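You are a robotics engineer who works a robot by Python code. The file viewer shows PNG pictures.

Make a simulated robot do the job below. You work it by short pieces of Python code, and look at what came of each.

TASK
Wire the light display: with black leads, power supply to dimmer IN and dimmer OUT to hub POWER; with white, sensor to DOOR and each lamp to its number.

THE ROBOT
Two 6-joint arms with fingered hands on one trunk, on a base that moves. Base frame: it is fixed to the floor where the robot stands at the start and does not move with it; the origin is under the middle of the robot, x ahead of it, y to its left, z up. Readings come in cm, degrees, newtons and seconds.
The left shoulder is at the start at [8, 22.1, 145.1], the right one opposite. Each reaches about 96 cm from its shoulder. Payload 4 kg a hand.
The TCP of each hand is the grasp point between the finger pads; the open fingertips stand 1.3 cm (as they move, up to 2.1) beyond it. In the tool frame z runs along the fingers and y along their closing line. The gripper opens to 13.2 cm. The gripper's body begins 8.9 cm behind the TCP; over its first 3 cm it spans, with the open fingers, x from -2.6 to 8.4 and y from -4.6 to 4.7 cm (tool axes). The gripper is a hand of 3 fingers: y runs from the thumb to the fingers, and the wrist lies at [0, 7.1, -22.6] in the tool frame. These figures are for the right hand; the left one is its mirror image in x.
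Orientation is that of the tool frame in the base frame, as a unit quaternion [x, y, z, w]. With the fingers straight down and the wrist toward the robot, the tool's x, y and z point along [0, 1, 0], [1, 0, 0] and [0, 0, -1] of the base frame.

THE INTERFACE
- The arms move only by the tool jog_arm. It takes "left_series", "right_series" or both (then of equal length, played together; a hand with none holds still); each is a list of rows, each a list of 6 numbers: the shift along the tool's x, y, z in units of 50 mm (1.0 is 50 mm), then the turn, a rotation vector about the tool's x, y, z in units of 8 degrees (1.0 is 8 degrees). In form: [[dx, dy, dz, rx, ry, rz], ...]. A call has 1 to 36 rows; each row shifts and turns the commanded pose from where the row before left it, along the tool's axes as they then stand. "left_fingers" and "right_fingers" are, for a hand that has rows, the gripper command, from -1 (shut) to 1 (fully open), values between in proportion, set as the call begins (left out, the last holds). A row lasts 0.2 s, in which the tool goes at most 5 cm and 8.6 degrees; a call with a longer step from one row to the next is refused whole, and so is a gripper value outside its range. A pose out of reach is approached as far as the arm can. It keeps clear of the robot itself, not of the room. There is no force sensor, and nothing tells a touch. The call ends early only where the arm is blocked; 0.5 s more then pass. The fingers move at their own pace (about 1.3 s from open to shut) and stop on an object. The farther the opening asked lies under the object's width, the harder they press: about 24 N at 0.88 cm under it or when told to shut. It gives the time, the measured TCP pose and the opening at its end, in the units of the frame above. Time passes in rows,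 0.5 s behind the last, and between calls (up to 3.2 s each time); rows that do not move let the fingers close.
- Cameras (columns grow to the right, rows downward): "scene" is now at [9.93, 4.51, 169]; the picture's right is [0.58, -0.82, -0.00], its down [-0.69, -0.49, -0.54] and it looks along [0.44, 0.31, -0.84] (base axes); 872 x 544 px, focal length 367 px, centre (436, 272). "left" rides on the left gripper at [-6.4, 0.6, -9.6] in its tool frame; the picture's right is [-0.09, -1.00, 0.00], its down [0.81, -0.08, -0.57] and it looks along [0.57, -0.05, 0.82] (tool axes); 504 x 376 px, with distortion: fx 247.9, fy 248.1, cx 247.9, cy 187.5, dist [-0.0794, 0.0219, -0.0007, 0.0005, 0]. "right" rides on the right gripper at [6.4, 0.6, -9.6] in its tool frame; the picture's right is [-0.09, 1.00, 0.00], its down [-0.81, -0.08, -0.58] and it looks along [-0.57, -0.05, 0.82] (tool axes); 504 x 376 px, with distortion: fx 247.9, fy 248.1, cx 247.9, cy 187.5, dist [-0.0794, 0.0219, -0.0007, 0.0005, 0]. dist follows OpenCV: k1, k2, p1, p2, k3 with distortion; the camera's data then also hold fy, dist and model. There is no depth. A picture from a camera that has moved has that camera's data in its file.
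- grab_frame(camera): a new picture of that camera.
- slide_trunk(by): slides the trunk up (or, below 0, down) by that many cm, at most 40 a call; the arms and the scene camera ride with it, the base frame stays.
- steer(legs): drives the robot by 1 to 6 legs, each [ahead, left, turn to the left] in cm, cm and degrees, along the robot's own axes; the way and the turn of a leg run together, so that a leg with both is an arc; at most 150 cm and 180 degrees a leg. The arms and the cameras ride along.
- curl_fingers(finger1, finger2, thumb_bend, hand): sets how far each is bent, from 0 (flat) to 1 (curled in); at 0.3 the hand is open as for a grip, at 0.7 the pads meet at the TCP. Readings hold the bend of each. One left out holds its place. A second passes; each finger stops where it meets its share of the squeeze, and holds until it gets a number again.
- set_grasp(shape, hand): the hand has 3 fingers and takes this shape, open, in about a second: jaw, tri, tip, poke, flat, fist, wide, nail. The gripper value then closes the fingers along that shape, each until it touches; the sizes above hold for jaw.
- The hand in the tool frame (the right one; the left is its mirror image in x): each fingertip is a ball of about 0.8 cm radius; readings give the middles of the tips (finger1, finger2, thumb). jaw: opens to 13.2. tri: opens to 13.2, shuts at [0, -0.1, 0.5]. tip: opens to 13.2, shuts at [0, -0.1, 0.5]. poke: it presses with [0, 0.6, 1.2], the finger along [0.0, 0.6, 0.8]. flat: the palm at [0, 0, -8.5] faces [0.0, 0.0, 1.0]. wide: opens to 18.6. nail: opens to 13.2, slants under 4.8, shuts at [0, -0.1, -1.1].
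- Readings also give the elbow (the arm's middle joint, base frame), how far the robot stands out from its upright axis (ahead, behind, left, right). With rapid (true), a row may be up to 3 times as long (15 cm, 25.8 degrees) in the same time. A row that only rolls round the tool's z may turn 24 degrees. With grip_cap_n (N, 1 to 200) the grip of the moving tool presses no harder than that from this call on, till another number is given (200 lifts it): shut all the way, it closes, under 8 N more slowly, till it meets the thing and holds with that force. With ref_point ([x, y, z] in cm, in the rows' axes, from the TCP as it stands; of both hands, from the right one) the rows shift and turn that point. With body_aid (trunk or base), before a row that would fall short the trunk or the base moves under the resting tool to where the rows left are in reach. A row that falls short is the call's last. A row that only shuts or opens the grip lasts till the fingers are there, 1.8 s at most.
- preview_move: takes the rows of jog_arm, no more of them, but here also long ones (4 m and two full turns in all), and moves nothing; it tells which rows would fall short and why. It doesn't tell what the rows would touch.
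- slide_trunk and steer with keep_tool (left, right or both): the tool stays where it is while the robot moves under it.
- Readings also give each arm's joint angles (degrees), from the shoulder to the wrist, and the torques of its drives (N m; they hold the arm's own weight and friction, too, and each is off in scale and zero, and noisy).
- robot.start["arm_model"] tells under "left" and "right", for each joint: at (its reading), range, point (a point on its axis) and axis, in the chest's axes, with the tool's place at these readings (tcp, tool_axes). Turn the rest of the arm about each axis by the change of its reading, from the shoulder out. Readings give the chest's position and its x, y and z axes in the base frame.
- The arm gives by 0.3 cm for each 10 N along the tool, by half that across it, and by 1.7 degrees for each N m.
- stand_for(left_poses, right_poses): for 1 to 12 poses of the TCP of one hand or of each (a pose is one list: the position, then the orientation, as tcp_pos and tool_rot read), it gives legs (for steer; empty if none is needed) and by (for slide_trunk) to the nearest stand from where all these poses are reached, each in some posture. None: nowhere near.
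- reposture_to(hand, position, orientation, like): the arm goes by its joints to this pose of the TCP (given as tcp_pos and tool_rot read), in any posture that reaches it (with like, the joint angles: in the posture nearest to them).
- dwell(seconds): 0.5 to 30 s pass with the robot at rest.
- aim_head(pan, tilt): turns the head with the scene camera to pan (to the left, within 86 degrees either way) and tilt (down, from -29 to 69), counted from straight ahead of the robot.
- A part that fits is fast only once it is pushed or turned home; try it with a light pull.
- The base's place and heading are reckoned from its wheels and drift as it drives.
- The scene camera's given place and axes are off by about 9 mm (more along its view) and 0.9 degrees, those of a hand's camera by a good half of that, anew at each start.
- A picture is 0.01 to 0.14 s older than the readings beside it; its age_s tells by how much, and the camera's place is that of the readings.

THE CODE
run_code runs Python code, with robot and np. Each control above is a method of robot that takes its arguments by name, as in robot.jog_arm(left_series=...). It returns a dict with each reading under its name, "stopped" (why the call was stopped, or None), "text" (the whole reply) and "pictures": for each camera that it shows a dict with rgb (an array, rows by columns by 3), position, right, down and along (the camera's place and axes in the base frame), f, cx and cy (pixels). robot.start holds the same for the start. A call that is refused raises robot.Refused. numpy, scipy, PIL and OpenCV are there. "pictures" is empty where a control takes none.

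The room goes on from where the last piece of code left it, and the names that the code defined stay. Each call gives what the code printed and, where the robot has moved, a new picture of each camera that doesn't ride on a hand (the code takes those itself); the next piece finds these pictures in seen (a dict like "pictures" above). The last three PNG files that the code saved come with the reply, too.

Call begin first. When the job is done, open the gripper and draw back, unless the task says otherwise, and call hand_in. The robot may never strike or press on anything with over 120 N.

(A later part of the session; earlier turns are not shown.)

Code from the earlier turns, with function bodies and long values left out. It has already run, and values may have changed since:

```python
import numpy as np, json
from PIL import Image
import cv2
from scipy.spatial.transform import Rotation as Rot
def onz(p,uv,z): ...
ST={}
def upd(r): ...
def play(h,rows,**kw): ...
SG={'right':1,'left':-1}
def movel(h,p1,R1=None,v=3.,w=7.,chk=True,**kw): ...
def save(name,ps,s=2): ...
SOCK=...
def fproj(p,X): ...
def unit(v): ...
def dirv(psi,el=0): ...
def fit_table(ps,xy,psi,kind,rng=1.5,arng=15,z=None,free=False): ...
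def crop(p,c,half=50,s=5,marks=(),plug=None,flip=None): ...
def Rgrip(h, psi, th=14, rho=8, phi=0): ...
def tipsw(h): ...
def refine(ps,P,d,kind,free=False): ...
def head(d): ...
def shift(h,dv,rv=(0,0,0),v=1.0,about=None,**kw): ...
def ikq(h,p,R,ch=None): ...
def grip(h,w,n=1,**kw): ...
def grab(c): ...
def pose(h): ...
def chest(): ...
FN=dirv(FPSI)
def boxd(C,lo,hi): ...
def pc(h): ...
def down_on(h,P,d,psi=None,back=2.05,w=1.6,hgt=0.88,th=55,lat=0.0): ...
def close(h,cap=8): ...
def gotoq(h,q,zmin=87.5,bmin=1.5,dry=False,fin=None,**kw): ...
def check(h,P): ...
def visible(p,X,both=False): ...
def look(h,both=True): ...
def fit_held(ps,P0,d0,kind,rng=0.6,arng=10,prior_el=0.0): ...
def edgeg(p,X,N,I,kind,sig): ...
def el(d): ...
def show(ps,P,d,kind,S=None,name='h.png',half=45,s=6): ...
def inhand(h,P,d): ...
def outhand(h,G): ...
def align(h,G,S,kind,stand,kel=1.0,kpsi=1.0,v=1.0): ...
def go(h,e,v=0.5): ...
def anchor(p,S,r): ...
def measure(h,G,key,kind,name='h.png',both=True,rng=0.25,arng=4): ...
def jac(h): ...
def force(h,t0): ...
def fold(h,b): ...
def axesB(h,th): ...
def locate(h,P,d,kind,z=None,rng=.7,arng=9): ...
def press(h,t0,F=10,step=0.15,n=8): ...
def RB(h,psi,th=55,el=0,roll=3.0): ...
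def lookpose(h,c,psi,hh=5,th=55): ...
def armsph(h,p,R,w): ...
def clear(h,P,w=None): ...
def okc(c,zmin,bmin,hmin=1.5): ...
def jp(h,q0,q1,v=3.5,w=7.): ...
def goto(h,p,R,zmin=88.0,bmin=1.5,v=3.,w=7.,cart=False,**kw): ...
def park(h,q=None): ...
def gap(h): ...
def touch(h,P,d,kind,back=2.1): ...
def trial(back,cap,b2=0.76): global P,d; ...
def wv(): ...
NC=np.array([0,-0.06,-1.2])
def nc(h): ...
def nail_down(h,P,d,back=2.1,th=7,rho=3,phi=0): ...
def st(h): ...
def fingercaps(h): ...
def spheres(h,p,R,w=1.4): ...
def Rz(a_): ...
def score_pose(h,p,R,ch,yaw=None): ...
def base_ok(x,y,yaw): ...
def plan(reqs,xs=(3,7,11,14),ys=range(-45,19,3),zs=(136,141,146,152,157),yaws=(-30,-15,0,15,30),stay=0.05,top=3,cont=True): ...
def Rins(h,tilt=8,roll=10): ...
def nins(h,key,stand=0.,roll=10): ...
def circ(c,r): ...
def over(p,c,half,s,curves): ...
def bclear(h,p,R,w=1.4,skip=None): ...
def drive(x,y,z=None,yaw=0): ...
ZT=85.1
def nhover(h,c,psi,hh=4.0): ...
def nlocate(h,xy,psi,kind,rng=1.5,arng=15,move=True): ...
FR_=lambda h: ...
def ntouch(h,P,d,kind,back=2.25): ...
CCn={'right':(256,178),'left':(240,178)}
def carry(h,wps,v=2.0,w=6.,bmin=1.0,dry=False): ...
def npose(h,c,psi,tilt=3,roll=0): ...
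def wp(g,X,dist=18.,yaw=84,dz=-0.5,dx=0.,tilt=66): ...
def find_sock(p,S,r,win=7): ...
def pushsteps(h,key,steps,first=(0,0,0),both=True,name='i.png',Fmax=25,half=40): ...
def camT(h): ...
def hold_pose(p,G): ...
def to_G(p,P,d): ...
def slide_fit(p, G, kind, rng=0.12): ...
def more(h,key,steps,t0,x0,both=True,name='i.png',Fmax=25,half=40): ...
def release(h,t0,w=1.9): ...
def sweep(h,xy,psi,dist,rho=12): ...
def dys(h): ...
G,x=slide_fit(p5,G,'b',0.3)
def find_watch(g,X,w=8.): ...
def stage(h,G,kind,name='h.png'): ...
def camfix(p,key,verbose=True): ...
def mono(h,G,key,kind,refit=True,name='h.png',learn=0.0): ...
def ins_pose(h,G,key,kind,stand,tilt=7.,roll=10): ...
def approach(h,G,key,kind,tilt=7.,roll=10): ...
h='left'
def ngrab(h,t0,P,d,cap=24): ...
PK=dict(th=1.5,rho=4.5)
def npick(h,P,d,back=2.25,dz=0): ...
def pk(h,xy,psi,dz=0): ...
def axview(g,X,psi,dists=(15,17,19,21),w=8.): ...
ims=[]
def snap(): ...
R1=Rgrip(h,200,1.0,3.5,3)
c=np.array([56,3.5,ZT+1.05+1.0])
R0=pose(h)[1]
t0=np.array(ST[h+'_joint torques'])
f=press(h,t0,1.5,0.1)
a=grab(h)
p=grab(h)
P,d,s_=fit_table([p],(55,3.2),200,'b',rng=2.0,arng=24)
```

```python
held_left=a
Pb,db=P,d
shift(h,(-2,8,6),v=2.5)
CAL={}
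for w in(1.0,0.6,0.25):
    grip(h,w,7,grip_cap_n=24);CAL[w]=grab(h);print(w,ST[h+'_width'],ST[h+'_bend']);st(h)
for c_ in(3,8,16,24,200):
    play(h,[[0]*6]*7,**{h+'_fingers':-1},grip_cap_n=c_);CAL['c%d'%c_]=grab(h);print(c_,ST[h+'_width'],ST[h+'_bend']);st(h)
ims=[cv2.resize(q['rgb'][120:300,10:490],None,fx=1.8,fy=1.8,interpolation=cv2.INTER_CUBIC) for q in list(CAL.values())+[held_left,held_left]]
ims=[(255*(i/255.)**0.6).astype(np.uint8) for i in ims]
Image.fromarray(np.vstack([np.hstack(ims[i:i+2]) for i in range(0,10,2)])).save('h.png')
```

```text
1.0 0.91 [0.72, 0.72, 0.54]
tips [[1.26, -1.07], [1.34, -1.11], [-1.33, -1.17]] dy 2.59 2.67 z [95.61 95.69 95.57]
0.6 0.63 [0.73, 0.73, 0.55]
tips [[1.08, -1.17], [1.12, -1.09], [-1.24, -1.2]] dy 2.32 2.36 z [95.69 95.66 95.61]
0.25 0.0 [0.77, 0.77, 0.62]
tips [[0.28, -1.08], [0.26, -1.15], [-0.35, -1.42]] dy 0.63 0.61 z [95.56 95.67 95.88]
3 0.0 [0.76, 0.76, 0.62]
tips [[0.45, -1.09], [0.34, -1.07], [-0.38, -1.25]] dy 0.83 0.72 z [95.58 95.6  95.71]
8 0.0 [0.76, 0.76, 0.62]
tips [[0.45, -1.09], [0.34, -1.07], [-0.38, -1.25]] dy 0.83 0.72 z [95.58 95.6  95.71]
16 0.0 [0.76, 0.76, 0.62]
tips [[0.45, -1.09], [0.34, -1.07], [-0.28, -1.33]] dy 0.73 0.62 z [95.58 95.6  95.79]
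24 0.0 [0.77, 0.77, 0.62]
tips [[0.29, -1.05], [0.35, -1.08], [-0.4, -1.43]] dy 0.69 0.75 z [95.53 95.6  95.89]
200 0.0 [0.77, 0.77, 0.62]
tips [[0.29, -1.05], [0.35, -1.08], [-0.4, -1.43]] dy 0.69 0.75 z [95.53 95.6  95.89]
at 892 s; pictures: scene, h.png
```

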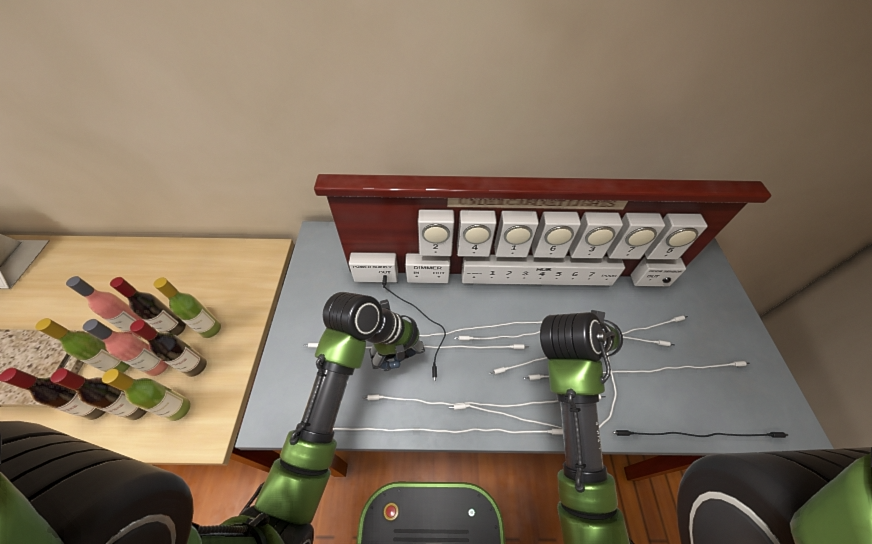

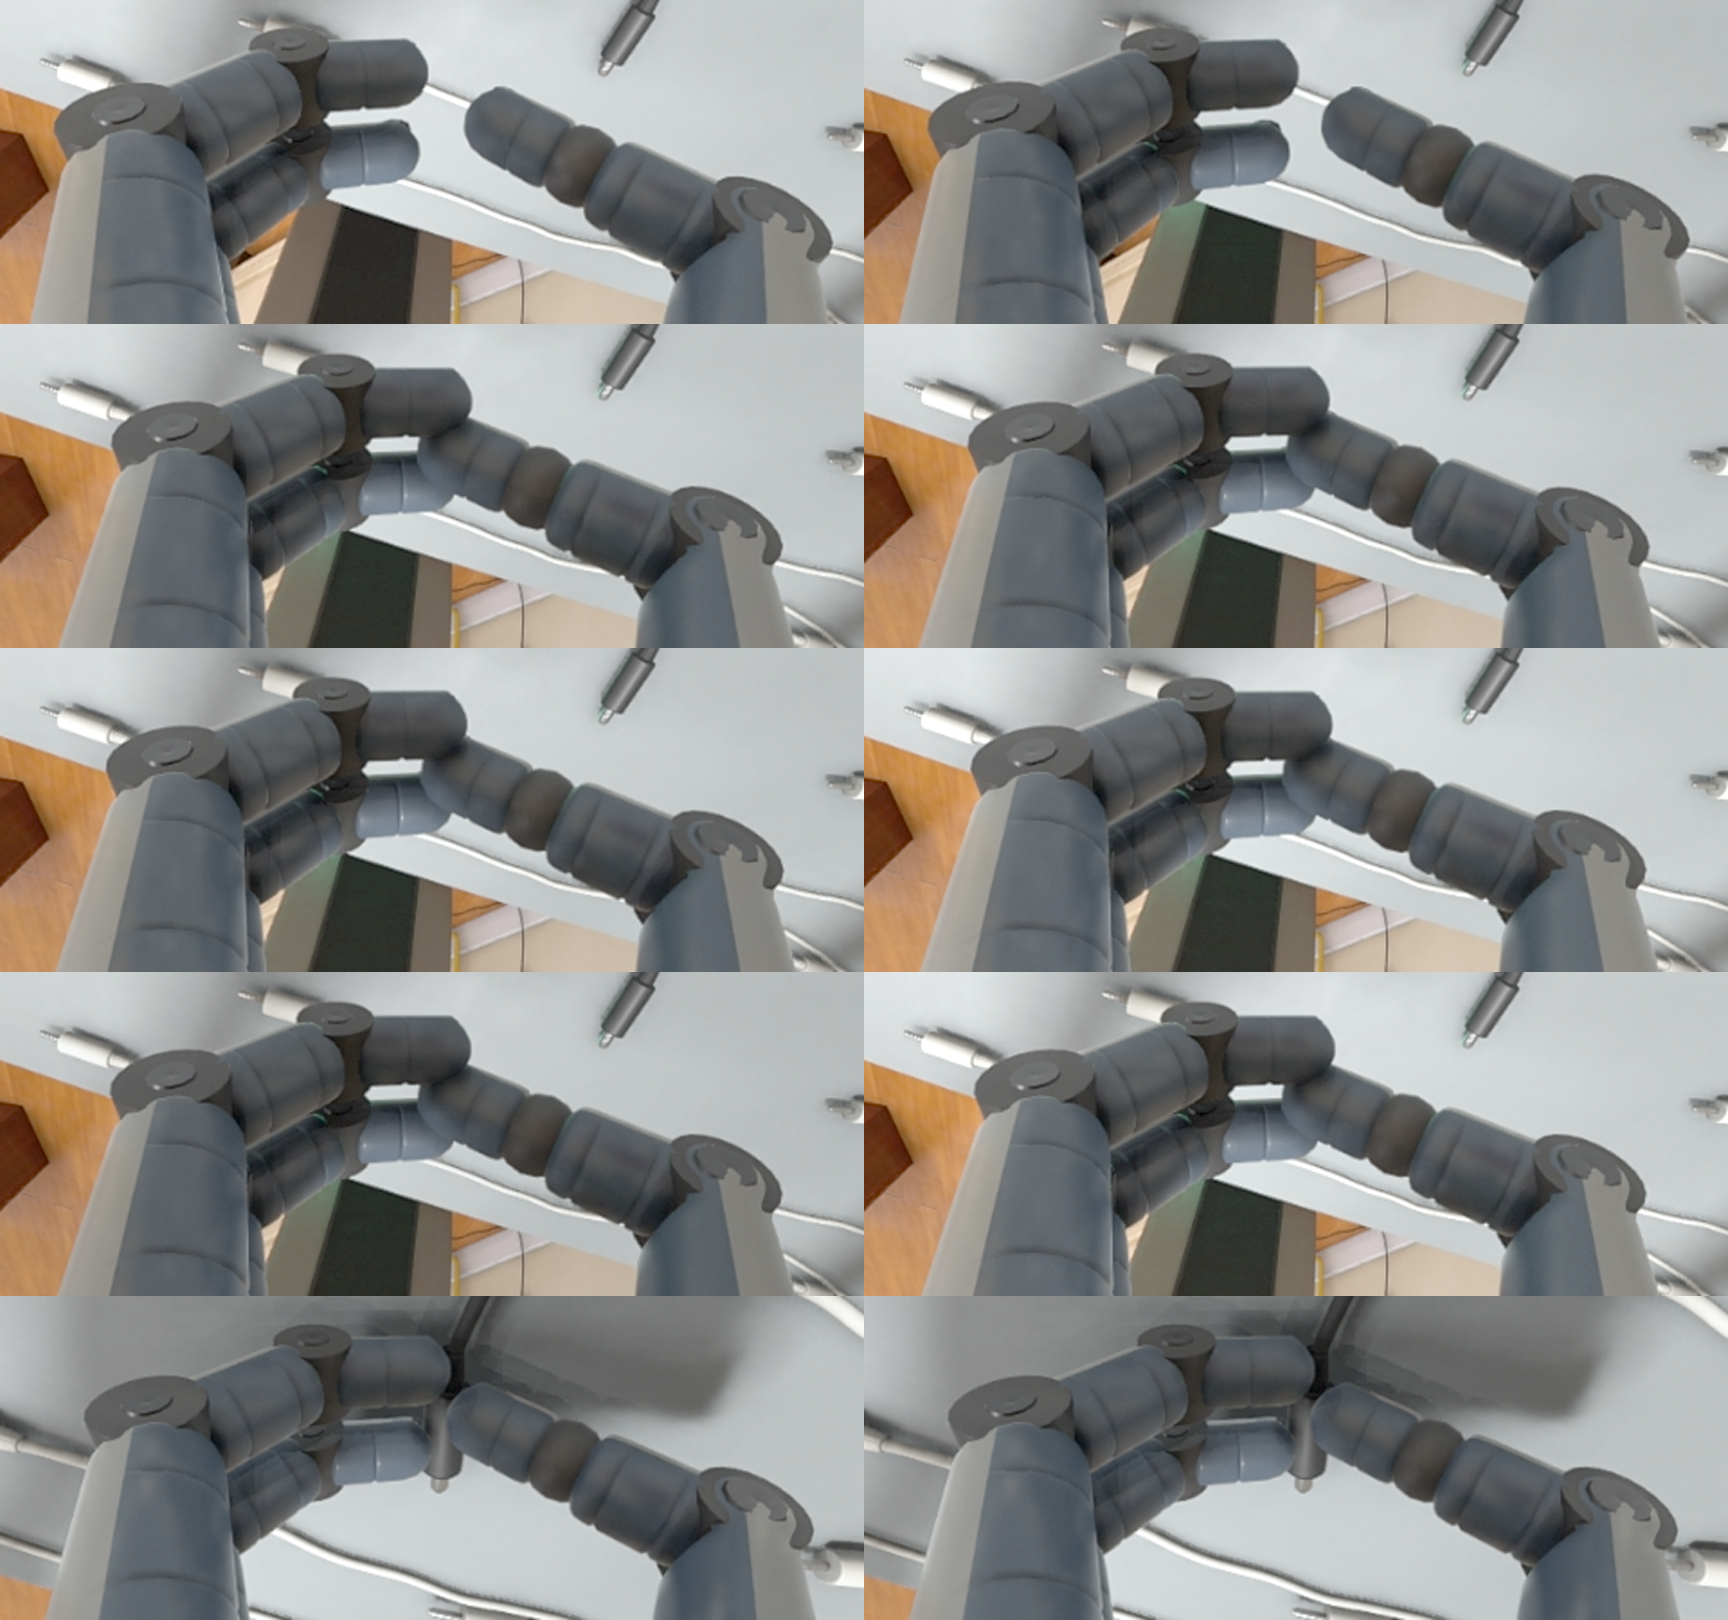

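```python
grip('left',2.0,5);park('left')
h='right'
P,d,p2=nlocate(h,(Pb-1.3*db)[:2],head(db),'b',rng=1.0,arng=9)
grip(h,1.8,6,grip_cap_n=5)
t0,p3,P,d=ntouch(h,P,d,'b',back=2.15);st(h)
Image.fromarray(np.hstack([crop(p3,P,60,5,plug=(P,d,'b')),cv2.resize(p3['rgb'],(804,600))])).save('h.png')
```

```text
plug [53.59  3.16 85.65] psi -177.0 fit 41 clear (15.37, 18) margin 24
touch F [ 0.6 -0.8 -4.8] z [86.06 86.06 86.02] back 1.95 lat 0.09 dpsi 0.5 fit 33
touch F [ 0.6 -1.2 -4.1] z [86.   86.01 85.99] back 2.26 lat -0.08 dpsi -0.0 fit 34
tips [[1.73, -1.08], [1.79, -1.04], [-1.63, -1.24]] dy 3.36 3.42 z [86.   86.01 85.99]
at 922 s; pictures: scene, h.png
```

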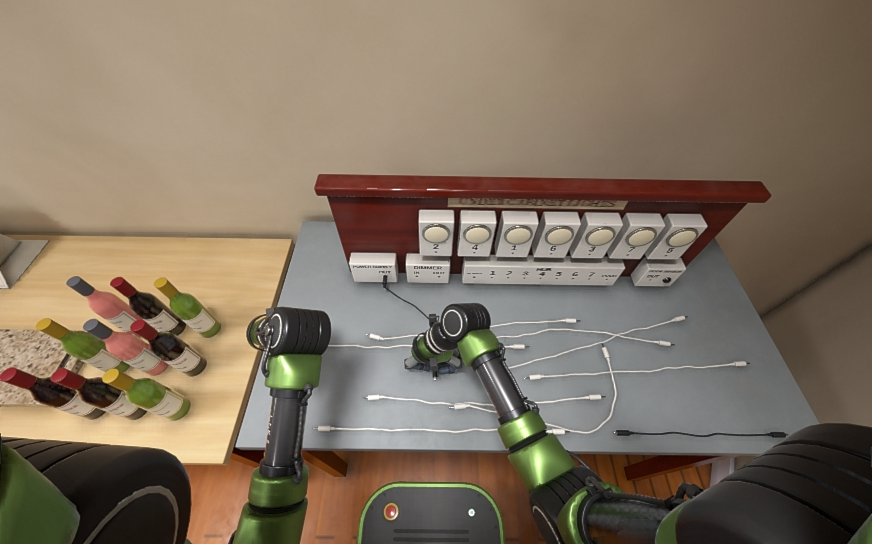

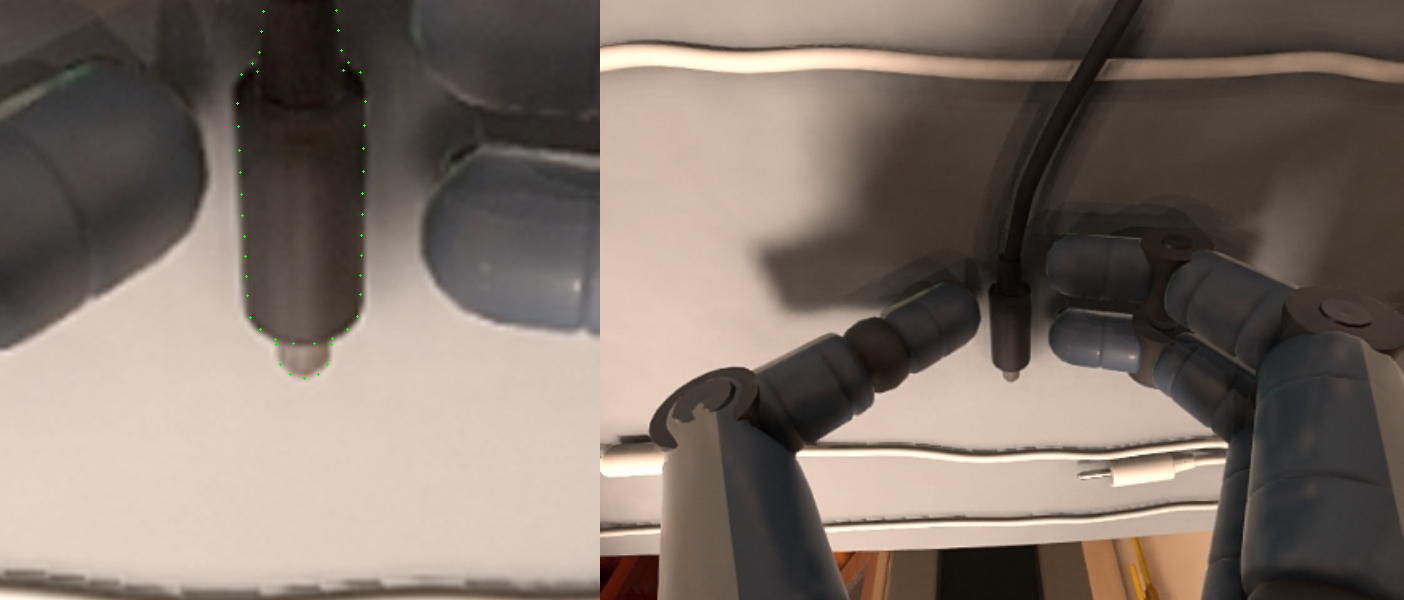

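```python
ims=[]
def snap(t=''):
    t_=np.array(ST[h+'_fingertips']);print(t,'w',ST[h+'_width'],'dy %.2f %.2f'%dys(h),'z',tipsw(h)[:,2].round(2),'F',force(h,t0).round(1));ims.append(crop(grab(h),CCn[h],37,4))
def sheet(name='h.png',n=6):
    L=ims+[ims[0]*0]*(-len(ims)%n if len(ims)>n else 0);Image.fromarray(np.vstack([np.hstack(L[i:i+n]) for i in range(0,len(L),n)])).save(name)
G=inhand(h,P,d)
play(h,[[0]*6]*6,**{h+'_fingers':-1},grip_cap_n=200);snap('shut')
shift(h,(0,0,0.8),v=0.2);snap();shift(h,(0,0,1.0),v=0.5);upd(robot.dwell(seconds=2));snap('up')
def nosetest(Fmax=7,n=12):
    global t0
    nrm=np.cross([0,0,1],dirv(head(pose(h)[1]@FR_(h))))
    shift(h,(0,0,0),nrm*15,about=nc(h));shift(h,(0,0,ZT+2.15-nc(h)[2]),v=0.3);t0=np.array(ST[h+'_joint torques']);snap('tilt')
    for k in range(n):
        shift(h,(0,0,-0.1));snap('nc %.2f'%(nc(h)[2]-ZT))
        if -force(h,t0)[2]>Fmax or nc(h)[2]<ZT+1.35: break
    shift(h,(0,0,1.2),v=0.4);shift(h,(0,0,0),-nrm*15,about=nc(h));snap('back')
nosetest()
sheet()
```

```text
shut w 0.44 dy 1.95 2.12 z [86.12 86.07 86.23] F [ 0.  -0.1 -5.2]
 w 0.34 dy 1.90 2.01 z [86.71 86.67 86.85] F [-0.1 -0.2  0.3]
up w 0.21 dy 1.77 1.95 z [87.61 87.68 87.79] F [ 0.2  0.1 -0.7]
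tilt w 0.21 dy 1.77 1.95 z [87.31 86.75 87.16] F [0. 0. 0.]
nc 2.01 w 0.22 dy 1.79 1.95 z [87.29 86.71 87.12] F [-0.4 -0.4  0. ]
nc 1.94 w 0.22 dy 1.79 1.95 z [87.22 86.64 87.05] F [ 0.1 -0.2  0.5]
nc 1.72 w 0.22 dy 1.79 1.95 z [87.   86.42 86.83] F [ 0.1  0.  -0. ]
nc 1.77 w 0.18 dy 1.79 1.95 z [87.05 86.47 86.88] F [-1.2 -0.9 -2.4]
nc 1.46 w 0.08 dy 0.94 2.00 z [87.12 86.23 86.7 ] F [-0.  -0.8 -0.2]
nc 1.46 w 0.08 dy 0.84 2.00 z [87.07 86.23 86.7 ] F [ 0.2 -0.3 -1.1]
nc 1.50 w 0.08 dy 0.84 2.00 z [87.11 86.27 86.74] F [ 0.1  0.2 -2.7]
nc 1.49 w 0.08 dy 0.84 2.00 z [87.1  86.26 86.73] F [ 0.2  0.7 -3.3]
nc 1.27 w 0.07 dy 0.70 1.86 z [86.88 86.04 86.55] F [ 1.   0.1 -4.7]
back w 0.0 dy 0.86 1.91 z [87.63 87.3  87.36] F [-0.7 -0.6  2.5]
at 938 s; pictures: scene, h.png
```

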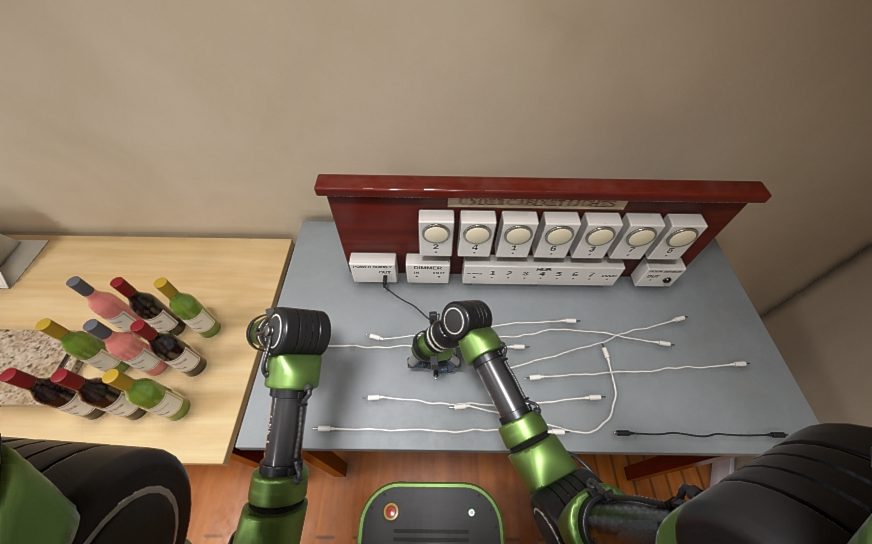

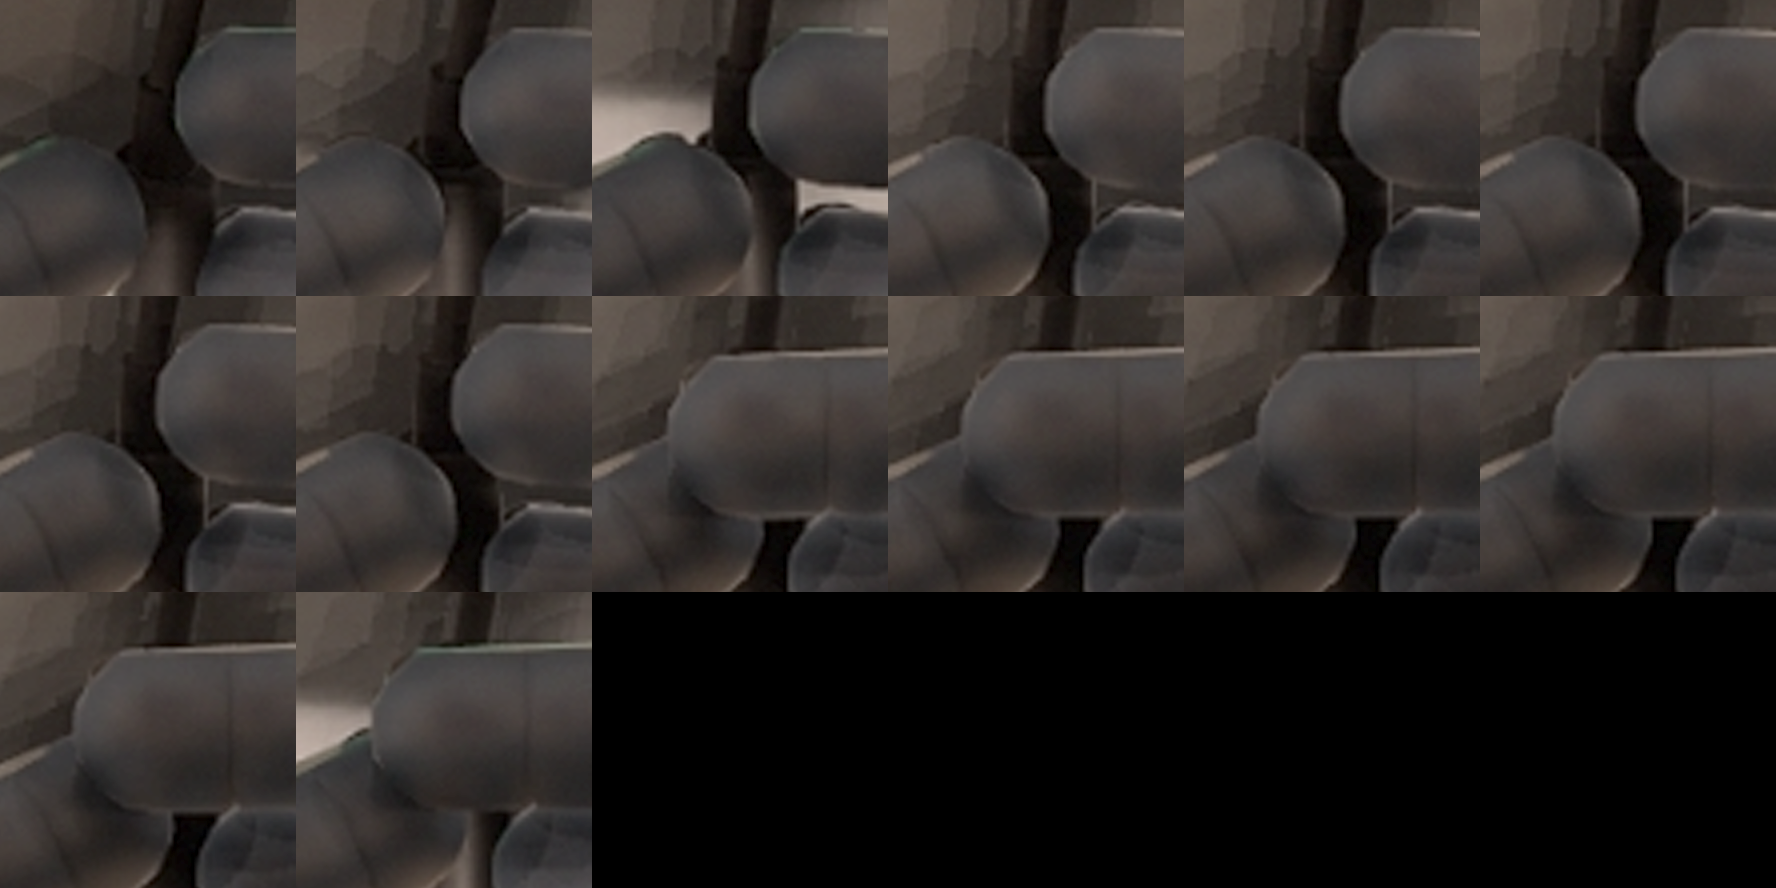

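```python
def setdown(h,F=1.5):
    shift(h,(0,0,ZT+2.1-nc(h)[2]),v=0.6);t0=np.array(ST[h+'_joint torques']);f=press(h,t0,F,0.12)
    grip(h,1.8,7,grip_cap_n=5);shift(h,(0,0,3.5),v=1.5);upd(robot.dwell(seconds=.5))
def ngrab(h,t0,P,d):
    G=inhand(h,P,d)
    play(h,[[0]*6]*6,**{h+'_fingers':-1},grip_cap_n=200);print('shut w',ST[h+'_width'],'dy %.2f %.2f'%dys(h))
    shift(h,(0,0,0.8),v=0.2);shift(h,(0,0,1.0),v=0.5);upd(robot.dwell(seconds=1.5));print('up w',ST[h+'_width'],'dy %.2f %.2f'%dys(h))
    if min(dys(h))<1.45 or max(dys(h))>2.25: raise RuntimeError('bad grip')
    return G[0]+[0,0,0.28],G[1]
setdown(h)
P,d,p2=nlocate(h,(54.9,3.2),183,'b',rng=1.5,arng=21,move=False)
PK.update(th=2.5,rho=3)
t0,p3,P,d=ntouch(h,P,d,'b',back=2.25)
G=ngrab(h,t0,P,d)
p=look(h,False)[0];G,x=slide_fit(p,G,'b',0.3);print(G,x)
P1,d1=hold_pose(p,G)
Image.fromarray(np.hstack([crop(p3,P,50,6,plug=(P,d,'b')),crop(p,P1-d1,50,6,plug=(P1,d1,'b')),crop(p,P1-d1,50,6)])).save('h.png')
```

```text
plug [53.38  2.81 85.65] psi 177.1 fit 42 clear (15.58, 18) margin 24
touch F [ 0.5 -1.4 -4.8] z [85.98 86.14 86.02] back 2.43 lat 0.09 dpsi 0.3 fit 36
touch F [ 2.3 -0.1 -4.7] z [85.98 86.15 86.11] back 2.07 lat 0.06 dpsi 0.4 fit 35
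touch F [ 0.8 -1.7 -4.3] z [85.83 86.   85.97] back 2.38 lat 0.06 dpsi 0.3 fit 35
shut w 0.54 dy 1.97 2.18
up w 0.01 dy 0.56 0.64
Traceback (most recent call last):
  File "code127", line 14, in <module>
    G=ngrab(h,t0,P,d)
  File "code127", line 8, in ngrab
    if min(dys(h))<1.45 or max(dys(h))>2.25: raise RuntimeError('bad grip')
                                             ^^^^^^^^^^^^^^^^^^^^^^^^^^^^^^
RuntimeError: bad grip
at 965 s; pictures: scene
```

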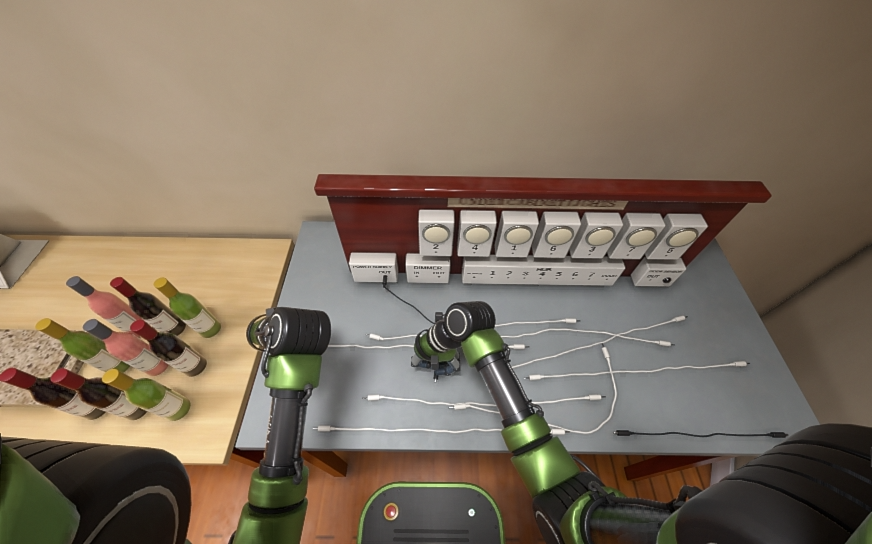

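```python
def ntouch(h,P,d,kind,back=2.0,tol=0.12,verbose=True):
    for it in range(4):
        _,pp,R=npick(h,P,d,back);pp=pp+[0,0,P[2]-ZT-0.55]
        if it==0: movel(h,pp+[0,0,1.3],R,v=1.5);shift(h,(0,0,-0.5))
        else: shift(h,(0,0,0.8));shift(h,0.65*((back-bk)*-dn+lat*np.cross([0,0,1],dn)),(0,0,dps if abs(dps)>3 else 0),about=nc(h))
        t0=np.array(ST[h+'_joint torques'])
        shift(h,(0,0,-0.5));f=press(h,t0,3.5,0.12)
        p3=grab(h);c_=hold_pose(p3,(NC,np.array([1.,0,0])))[0];zp=c_[2]-0.4
        Pn,dn,sc_=refine([p3],onz(p3,fproj(p3,P)[0],zp),d,kind);v=Pn-c_
        bk,lat=v@dn,v@np.cross([0,0,1],dn);dps=head(dn)-head(pose(h)[1]@FR_(h))+3*SG[h];dps=(dps+180)%360-180
        if verbose: print('touch F',f.round(1),'z',tipsw(h)[:,2].round(2),'back %.2f lat %.2f dpsi %.1f fit %.0f'%(bk,lat,dps,sc_))
        P,d=Pn,dn
        if abs(bk-back)<tol and abs(lat)<0.25 and abs(dps)<5: break
    p3['back']=bk
    return t0,p3,P,d
def regrip(back,kind='b'):
    global P,d,t0,p3
    if max(dys(h))>1.65: setdown(h)
    else: shift(h,(0,0,2),v=1.5);grip(h,1.8,7,grip_cap_n=5)
    P,d,p2=nlocate(h,(P-1.3*d)[:2],head(d),kind,rng=1.5,arng=21,move=False)
    t0,p3,P,d=ntouch(h,P,d,kind,back=back)
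    return ngrab(h,t0,P,d)
PK.update(th=1.0,rho=3.5)
ims=[]
for back in(2.0,1.75):
    try:
        G=regrip(back);nosetest(n=7)
    except RuntimeError as e: print(e)
sheet(n=6)
```

```text
plug [53.28  2.96 85.65] psi 174.5 fit 41 clear (15.7, 18) margin 23
touch F [ 1.2 -0.7 -6. ] z [86.06 86.05 86.  ] back 1.96 lat 0.00 dpsi 0.2 fit 34
shut w 0.65 dy 2.13 2.19
up w 0.0 dy 0.89 1.92
bad grip
plug [53.13  3.12 85.65] psi 173.7 fit 41 clear (15.85, 18) margin 23
touch F [ 0.3  0.5 -6. ] z [85.91 85.96 86.  ] back 1.73 lat 0.00 dpsi 0.1 fit 33
shut w 0.73 dy 1.91 1.94
up w 0.66 dy 2.06 2.09
tilt w 0.66 dy 2.06 2.09 z [87.49 86.94 87.37] F [0. 0. 0.]
nc 2.08 w 0.66 dy 2.06 2.09 z [87.47 86.92 87.35] F [-0.2  0.1  0.6]
nc 1.78 w 0.66 dy 2.06 2.09 z [87.17 86.62 87.05] F [-0.6 -0.6  2.2]
nc 1.76 w 0.63 dy 2.13 2.16 z [87.15 86.6  86.9 ] F [-0.   0.1  0.1]
nc 1.77 w 0.63 dy 2.13 2.16 z [87.16 86.61 86.91] F [-0.1  0.   0.2]
nc 1.65 w 0.63 dy 2.13 2.16 z [87.04 86.49 86.79] F [0.3 0.4 0.1]
nc 1.62 w 0.63 dy 2.13 2.16 z [87.01 86.46 86.76] F [-0.4  0.   1.2]
nc 1.49 w 0.63 dy 2.13 2.16 z [86.88 86.33 86.63] F [-0.2 -0.2  0.6]
back w 0.63 dy 2.13 2.16 z [87.66 87.76 87.72] F [-0.9  0.   2.2]
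at 1009 s; pictures: scene, h.png
```

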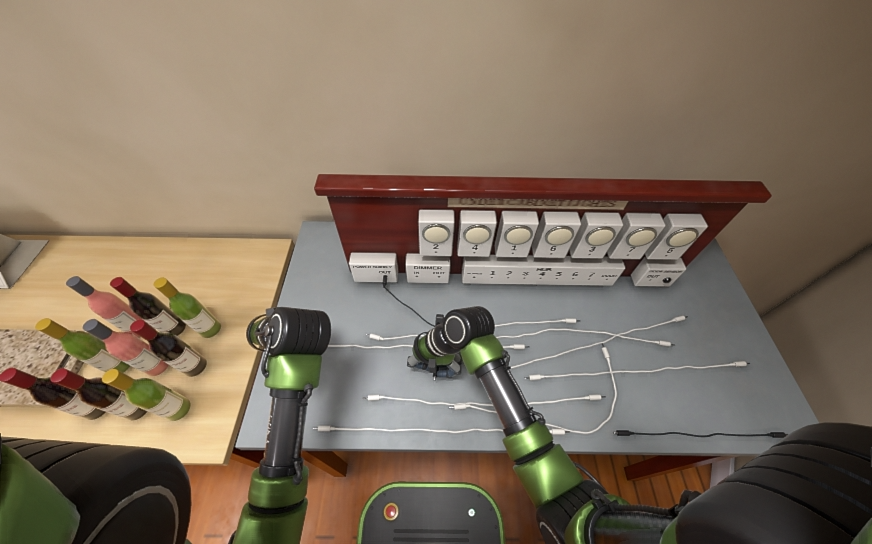

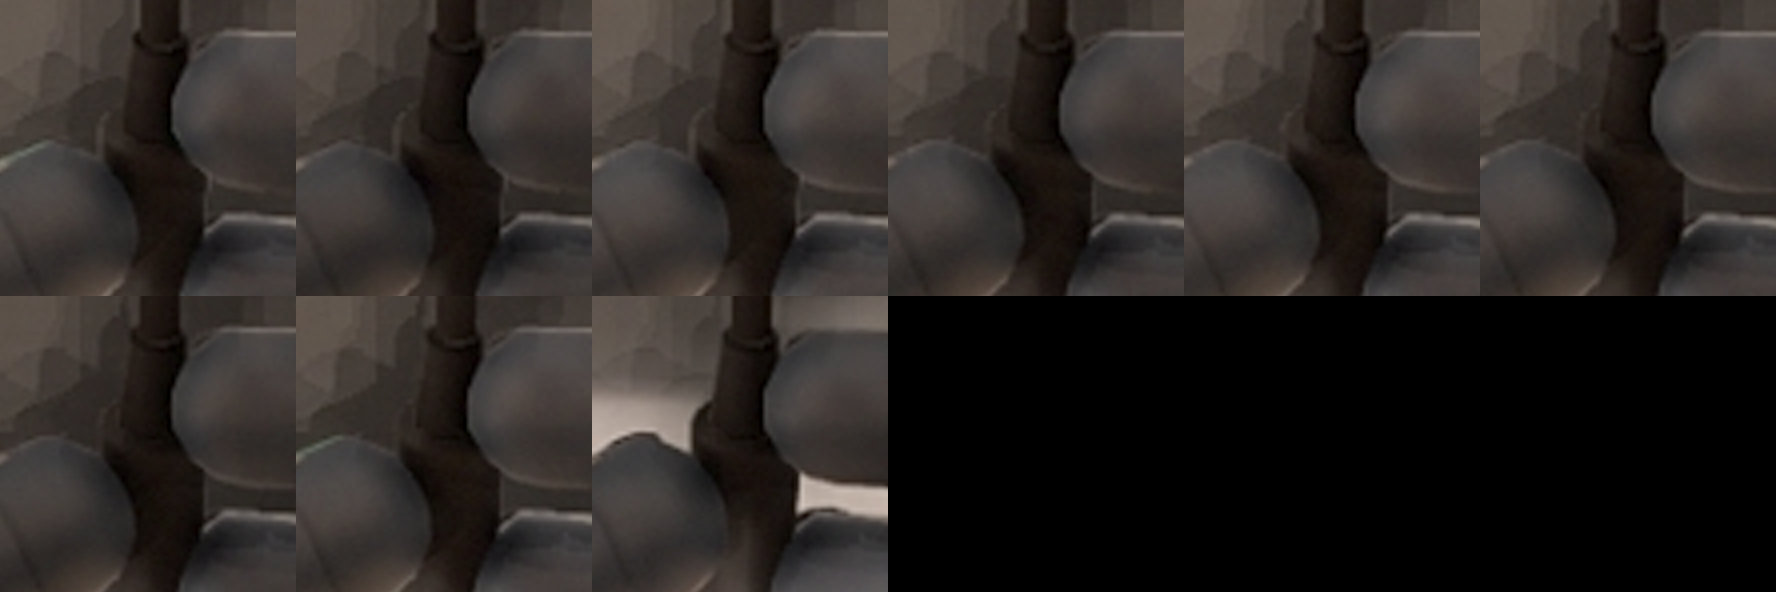

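```python
def nosetest(Fmax=7,n=12,ang=28,z0=2.15,z1=1.35):
    global t0
    nrm=np.cross([0,0,1],dirv(head(pose(h)[1]@FR_(h))))
    shift(h,(0,0,ZT+2.8-nc(h)[2]));shift(h,(0,0,0),nrm*ang,about=nc(h));shift(h,(0,0,ZT+z0-nc(h)[2]),v=0.3);t0=np.array(ST[h+'_joint torques']);snap('tilt')
    for k in range(n):
        shift(h,(0,0,-0.12));snap('nc %.2f'%(nc(h)[2]-ZT))
        if -force(h,t0)[2]>Fmax or nc(h)[2]<ZT+z1: break
    shift(h,(0,0,1.2),v=0.4);shift(h,(0,0,0),-nrm*ang,about=nc(h));snap('back')
def snap(t=''):
    print(t,'w',ST[h+'_width'],'dy %.2f %.2f'%dys(h),'z',tipsw(h)[:,2].round(2),'F',force(h,t0).round(1));ims.append(crop(grab(h),(CCn[h][0],190),50,3))
ims=[];nosetest(n=8,z0=2.1);sheet(n=6)
```

```text
tilt w 0.64 dy 2.13 2.16 z [87.87 86.79 87.36] F [0. 0. 0.]
nc 1.96 w 0.64 dy 2.13 2.16 z [87.62 86.54 87.11] F [-0.7  0.5  0.7]
nc 1.77 w 0.64 dy 2.13 2.16 z [87.43 86.35 86.92] F [-0.3  1.   0.6]
nc 1.85 w 0.64 dy 2.13 2.16 z [87.51 86.43 87.  ] F [-0.7  0.3  0.5]
nc 1.67 w 0.64 dy 2.13 2.16 z [87.33 86.24 86.82] F [-0.3  1.4 -2.2]
nc 1.58 w 0.64 dy 2.01 2.04 z [87.24 86.16 86.77] F [-0.6  1.5 -3.1]
nc 1.54 w 0.64 dy 2.01 2.04 z [87.2  86.12 86.73] F [-2.7  0.8 -3.1]
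nc 1.43 w 0.63 dy 2.01 2.04 z [87.09 86.01 86.62] F [-1.2  2.6 -6.4]
nc 1.42 w 0.63 dy 2.01 2.04 z [87.08 86.   86.61] F [-1.6  2.2 -7. ]
back w 0.58 dy 1.97 2.00 z [87.33 87.42 87.53] F [-1.5  0.5  4.1]
at 1020 s; pictures: scene, h.png
```

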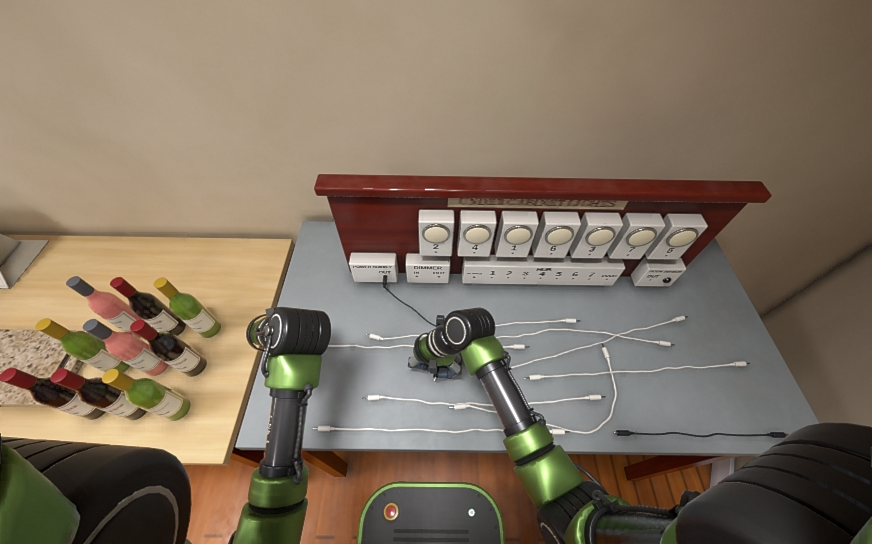

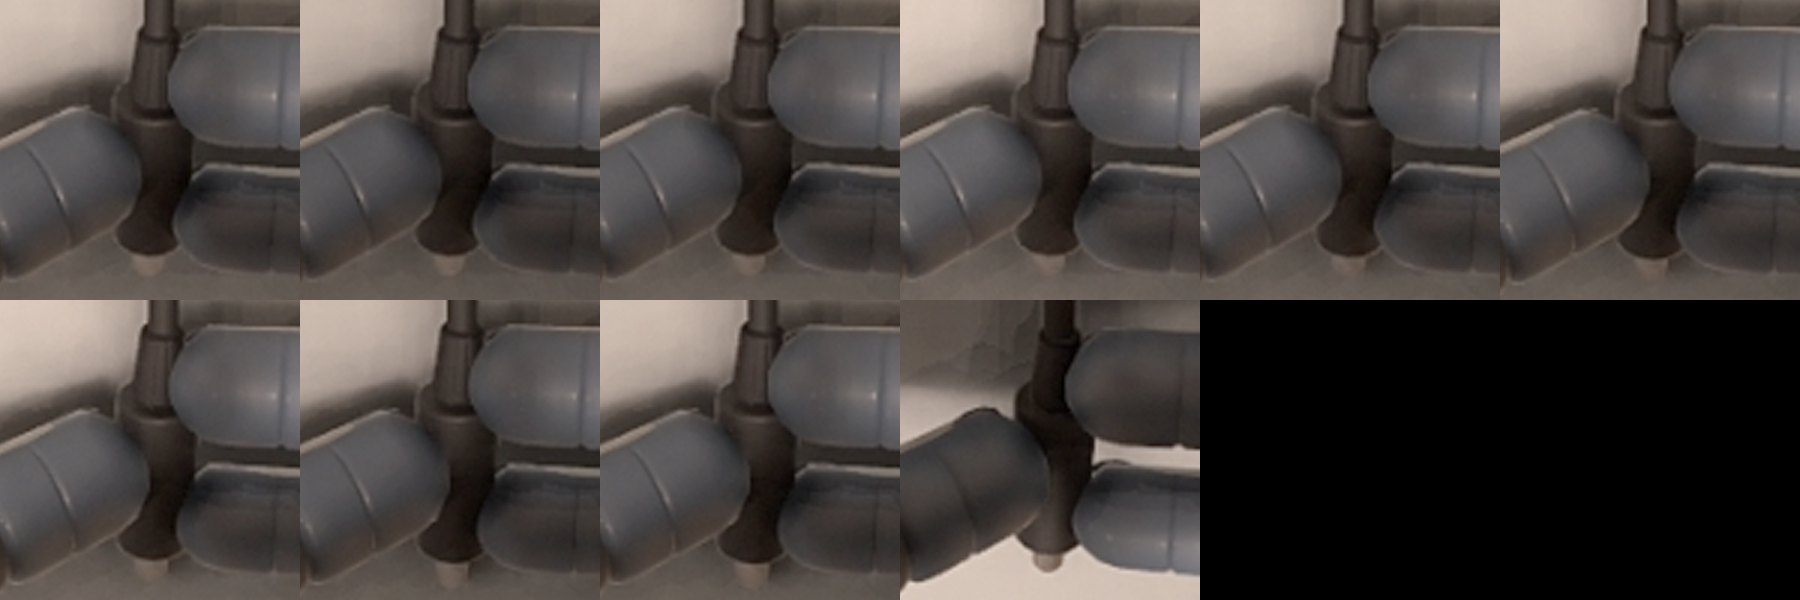

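```python
def lean(h,c,psi,tilt=2,roll=4,mmin=6):
    # upright pose, leaned toward the shoulder as far as the wrist needs
    ch,Rc=chest();sh=ch+Rc@np.array([8,-22.1*SG[h],0]);u=unit(np.r_[(np.array(c)-sh)[:2],0]);ax=np.cross([0,0,1],u);best=None
    for a_ in range(0,50,4):
        R=Rot.from_rotvec(-ax*np.radians(a_)).as_matrix()@Rgrip(h,psi,tilt,roll,3);p=np.array(c,float)-R@NC;q=ikq(h,p,R)
        if q is None: continue
        m=q[5]+115
        if best is None or m>best[0]: best=(m,p,R,a_,q)
        if m>mmin: break
    return best[1],best[2]
p=look(h,False)[0];G,x=slide_fit(p,(np.array([-1.73,-0.1,-0.7]),np.array([-1,-0.05,0.])),'b',0.3);print(G,x)
W=[(pose(h)[0]+[0,0,4],pose(h)[1])]+[lean(h,c,a_) for c,a_ in(((55.5,1,93),205),((57,-1,93),235),((60,-2,93),265),((63,-1,93),295),((66,1.5,93),325),((67.5,5,92.8),358))]
print(carry(h,W,dry=True))
carry(h,W,v=1.5,w=5);print(ST[h+'_width'],dys(h))
a=grab(h);Image.fromarray(np.hstack([crop(a,(256,190),50,6),cv2.resize(a['rgb'],(804,600))])).save('h.png')
```

```text
(array([-1.765, -0.246, -0.734]), array([-0.995, -0.104,  0.001])) [-0.143  0.057 -0.181]
(0, array([ -33.212,   19.677,    0.   ,   80.07 ,  -33.568, -108.466,  -62.532]), array([ 90.5,  10.3, -26.3,  13.8,  12.5]))
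0.52 (np.float64(1.97), np.float64(1.97))
at 1030 s; pictures: scene, h.png
```

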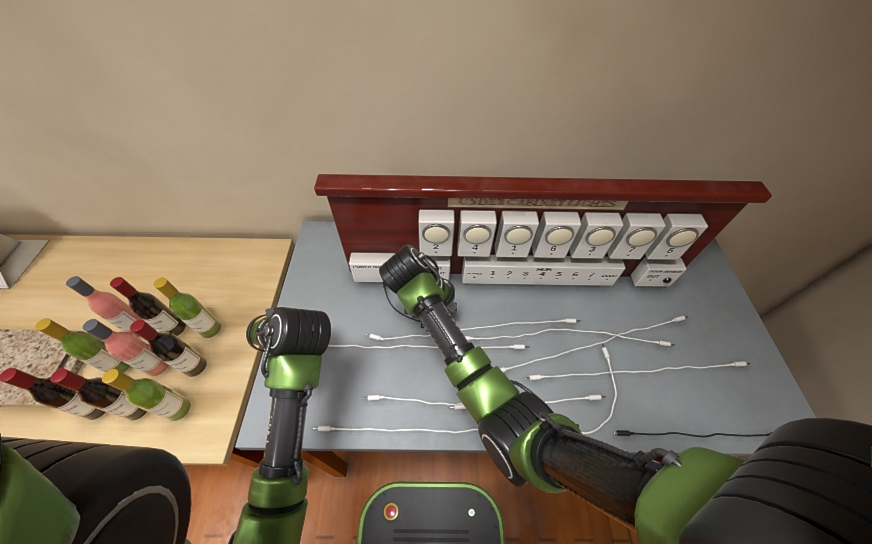

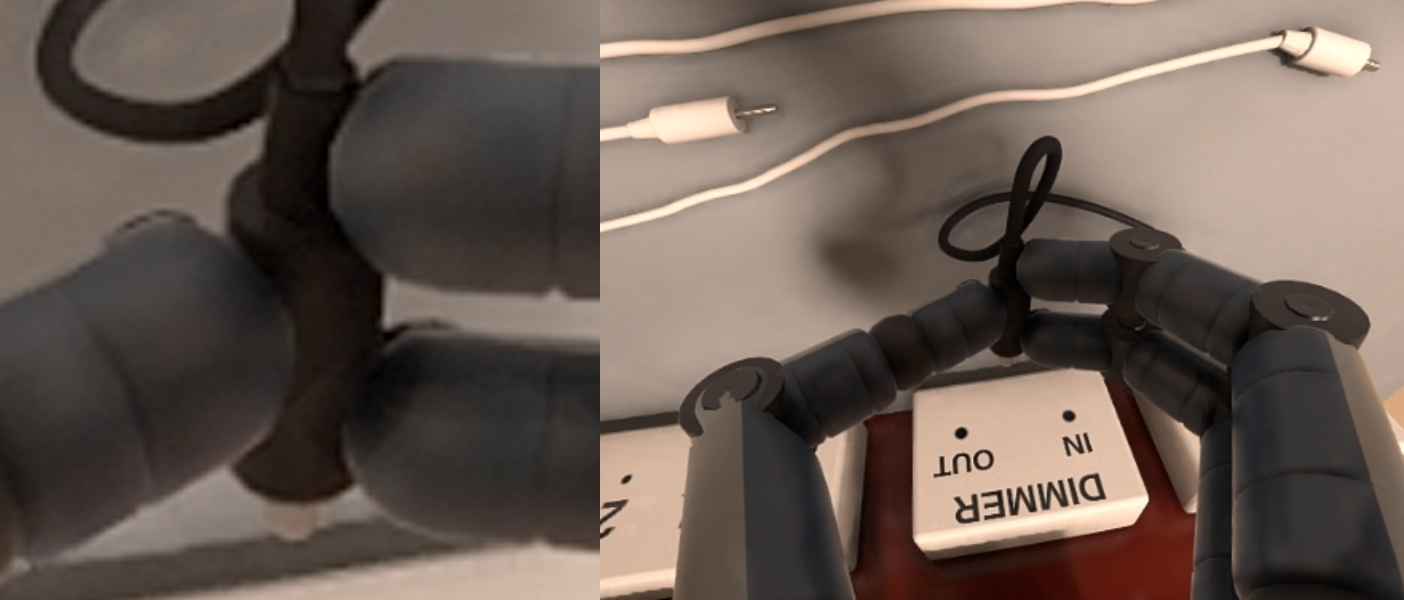

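```python
G,ps=stage(h,G,'b');print(ST[h+'_width'],dys(h))
if ps: save('s.png',[ps[1]['rgb'][::-1,::-1]],s=1.6)
```

```text
watch (21, 65, 1.5, -5, 50) m 16 [90.9  3.  11.8 34.3  2.2]
G [-1.74 -0.33 -0.67] yaw -7.3 pitch 3.1 fit 48 ax 0.03
0.55 (np.float64(1.99), np.float64(1.99))
at 1035 s; pictures: scene, h.png, s.png
```

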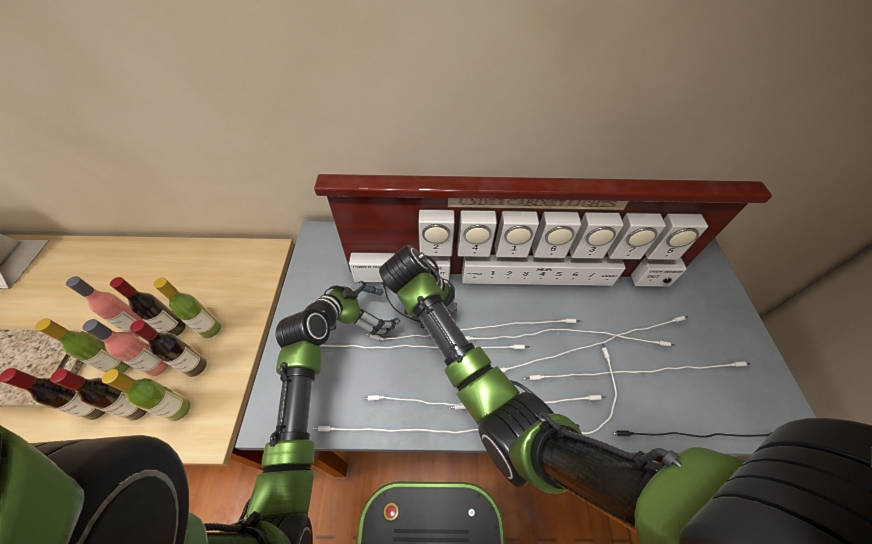

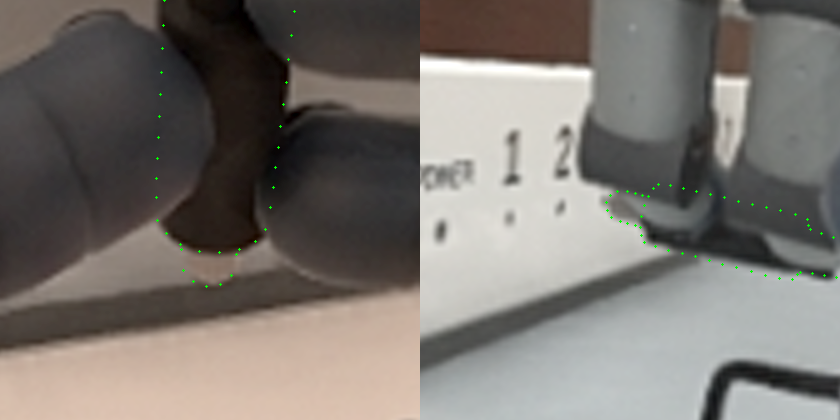

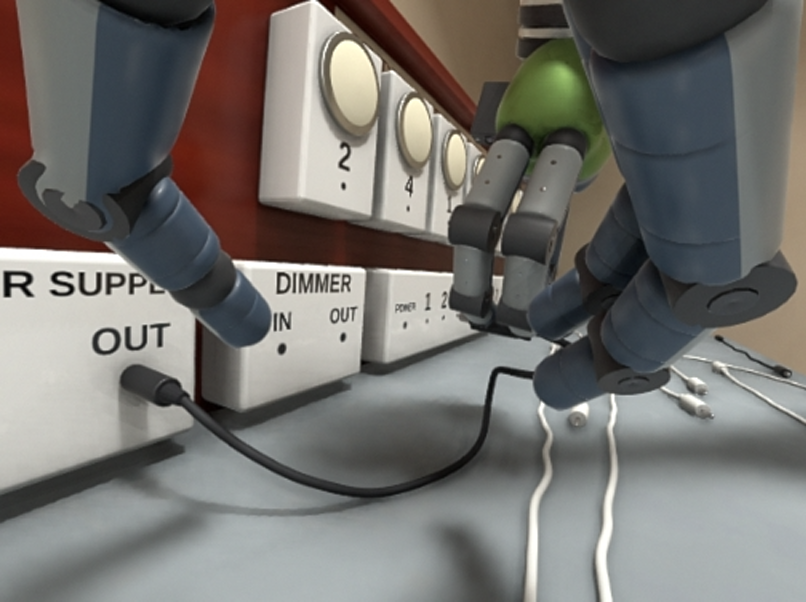

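```python
shift('left',(0,7,0),v=2)
G,e,p=approach(h,G,'DIN','b',tilt=5,roll=10);print(ST[h+'_width'])
b=grab('left');P1,d1=hold_pose(p,G)
Image.fromarray(np.hstack([crop(p,P1+d1*0.3,40,6,plug=(P1,d1,'b'),marks=[SOCK['DIN']]),crop(p,P1+d1*0.3,40,6),crop(b,SOCK['DIN']-FN,40,6)[::-1,::-1]])).save('h.png')
```

```text
seated clearance (-0.63, 16) open (-0.63, 16) margin 16 el 0.6
DIN gap,left,up [ 3.48 -0.31 -0.02] psi -0.2 el 0.8 dt [0.03 0.13 0.07] ['DIN'] rms 0.00 slide 0
DIN gap,left,up [ 1.53  0.06 -0.07] psi 0.8 el 1.0 dt [ 0.04 -0.03  0.05] ['DIN'] rms 0.00 slide [0.03 0.01 0.06]
DIN gap,left,up [0.66 0.08 0.04] psi 0.7 el 1.1 dt [-0.04  0.06 -0.03] ['DIN'] rms 0.00 slide 0
0.54
at 1042 s; pictures: scene, h.png
```

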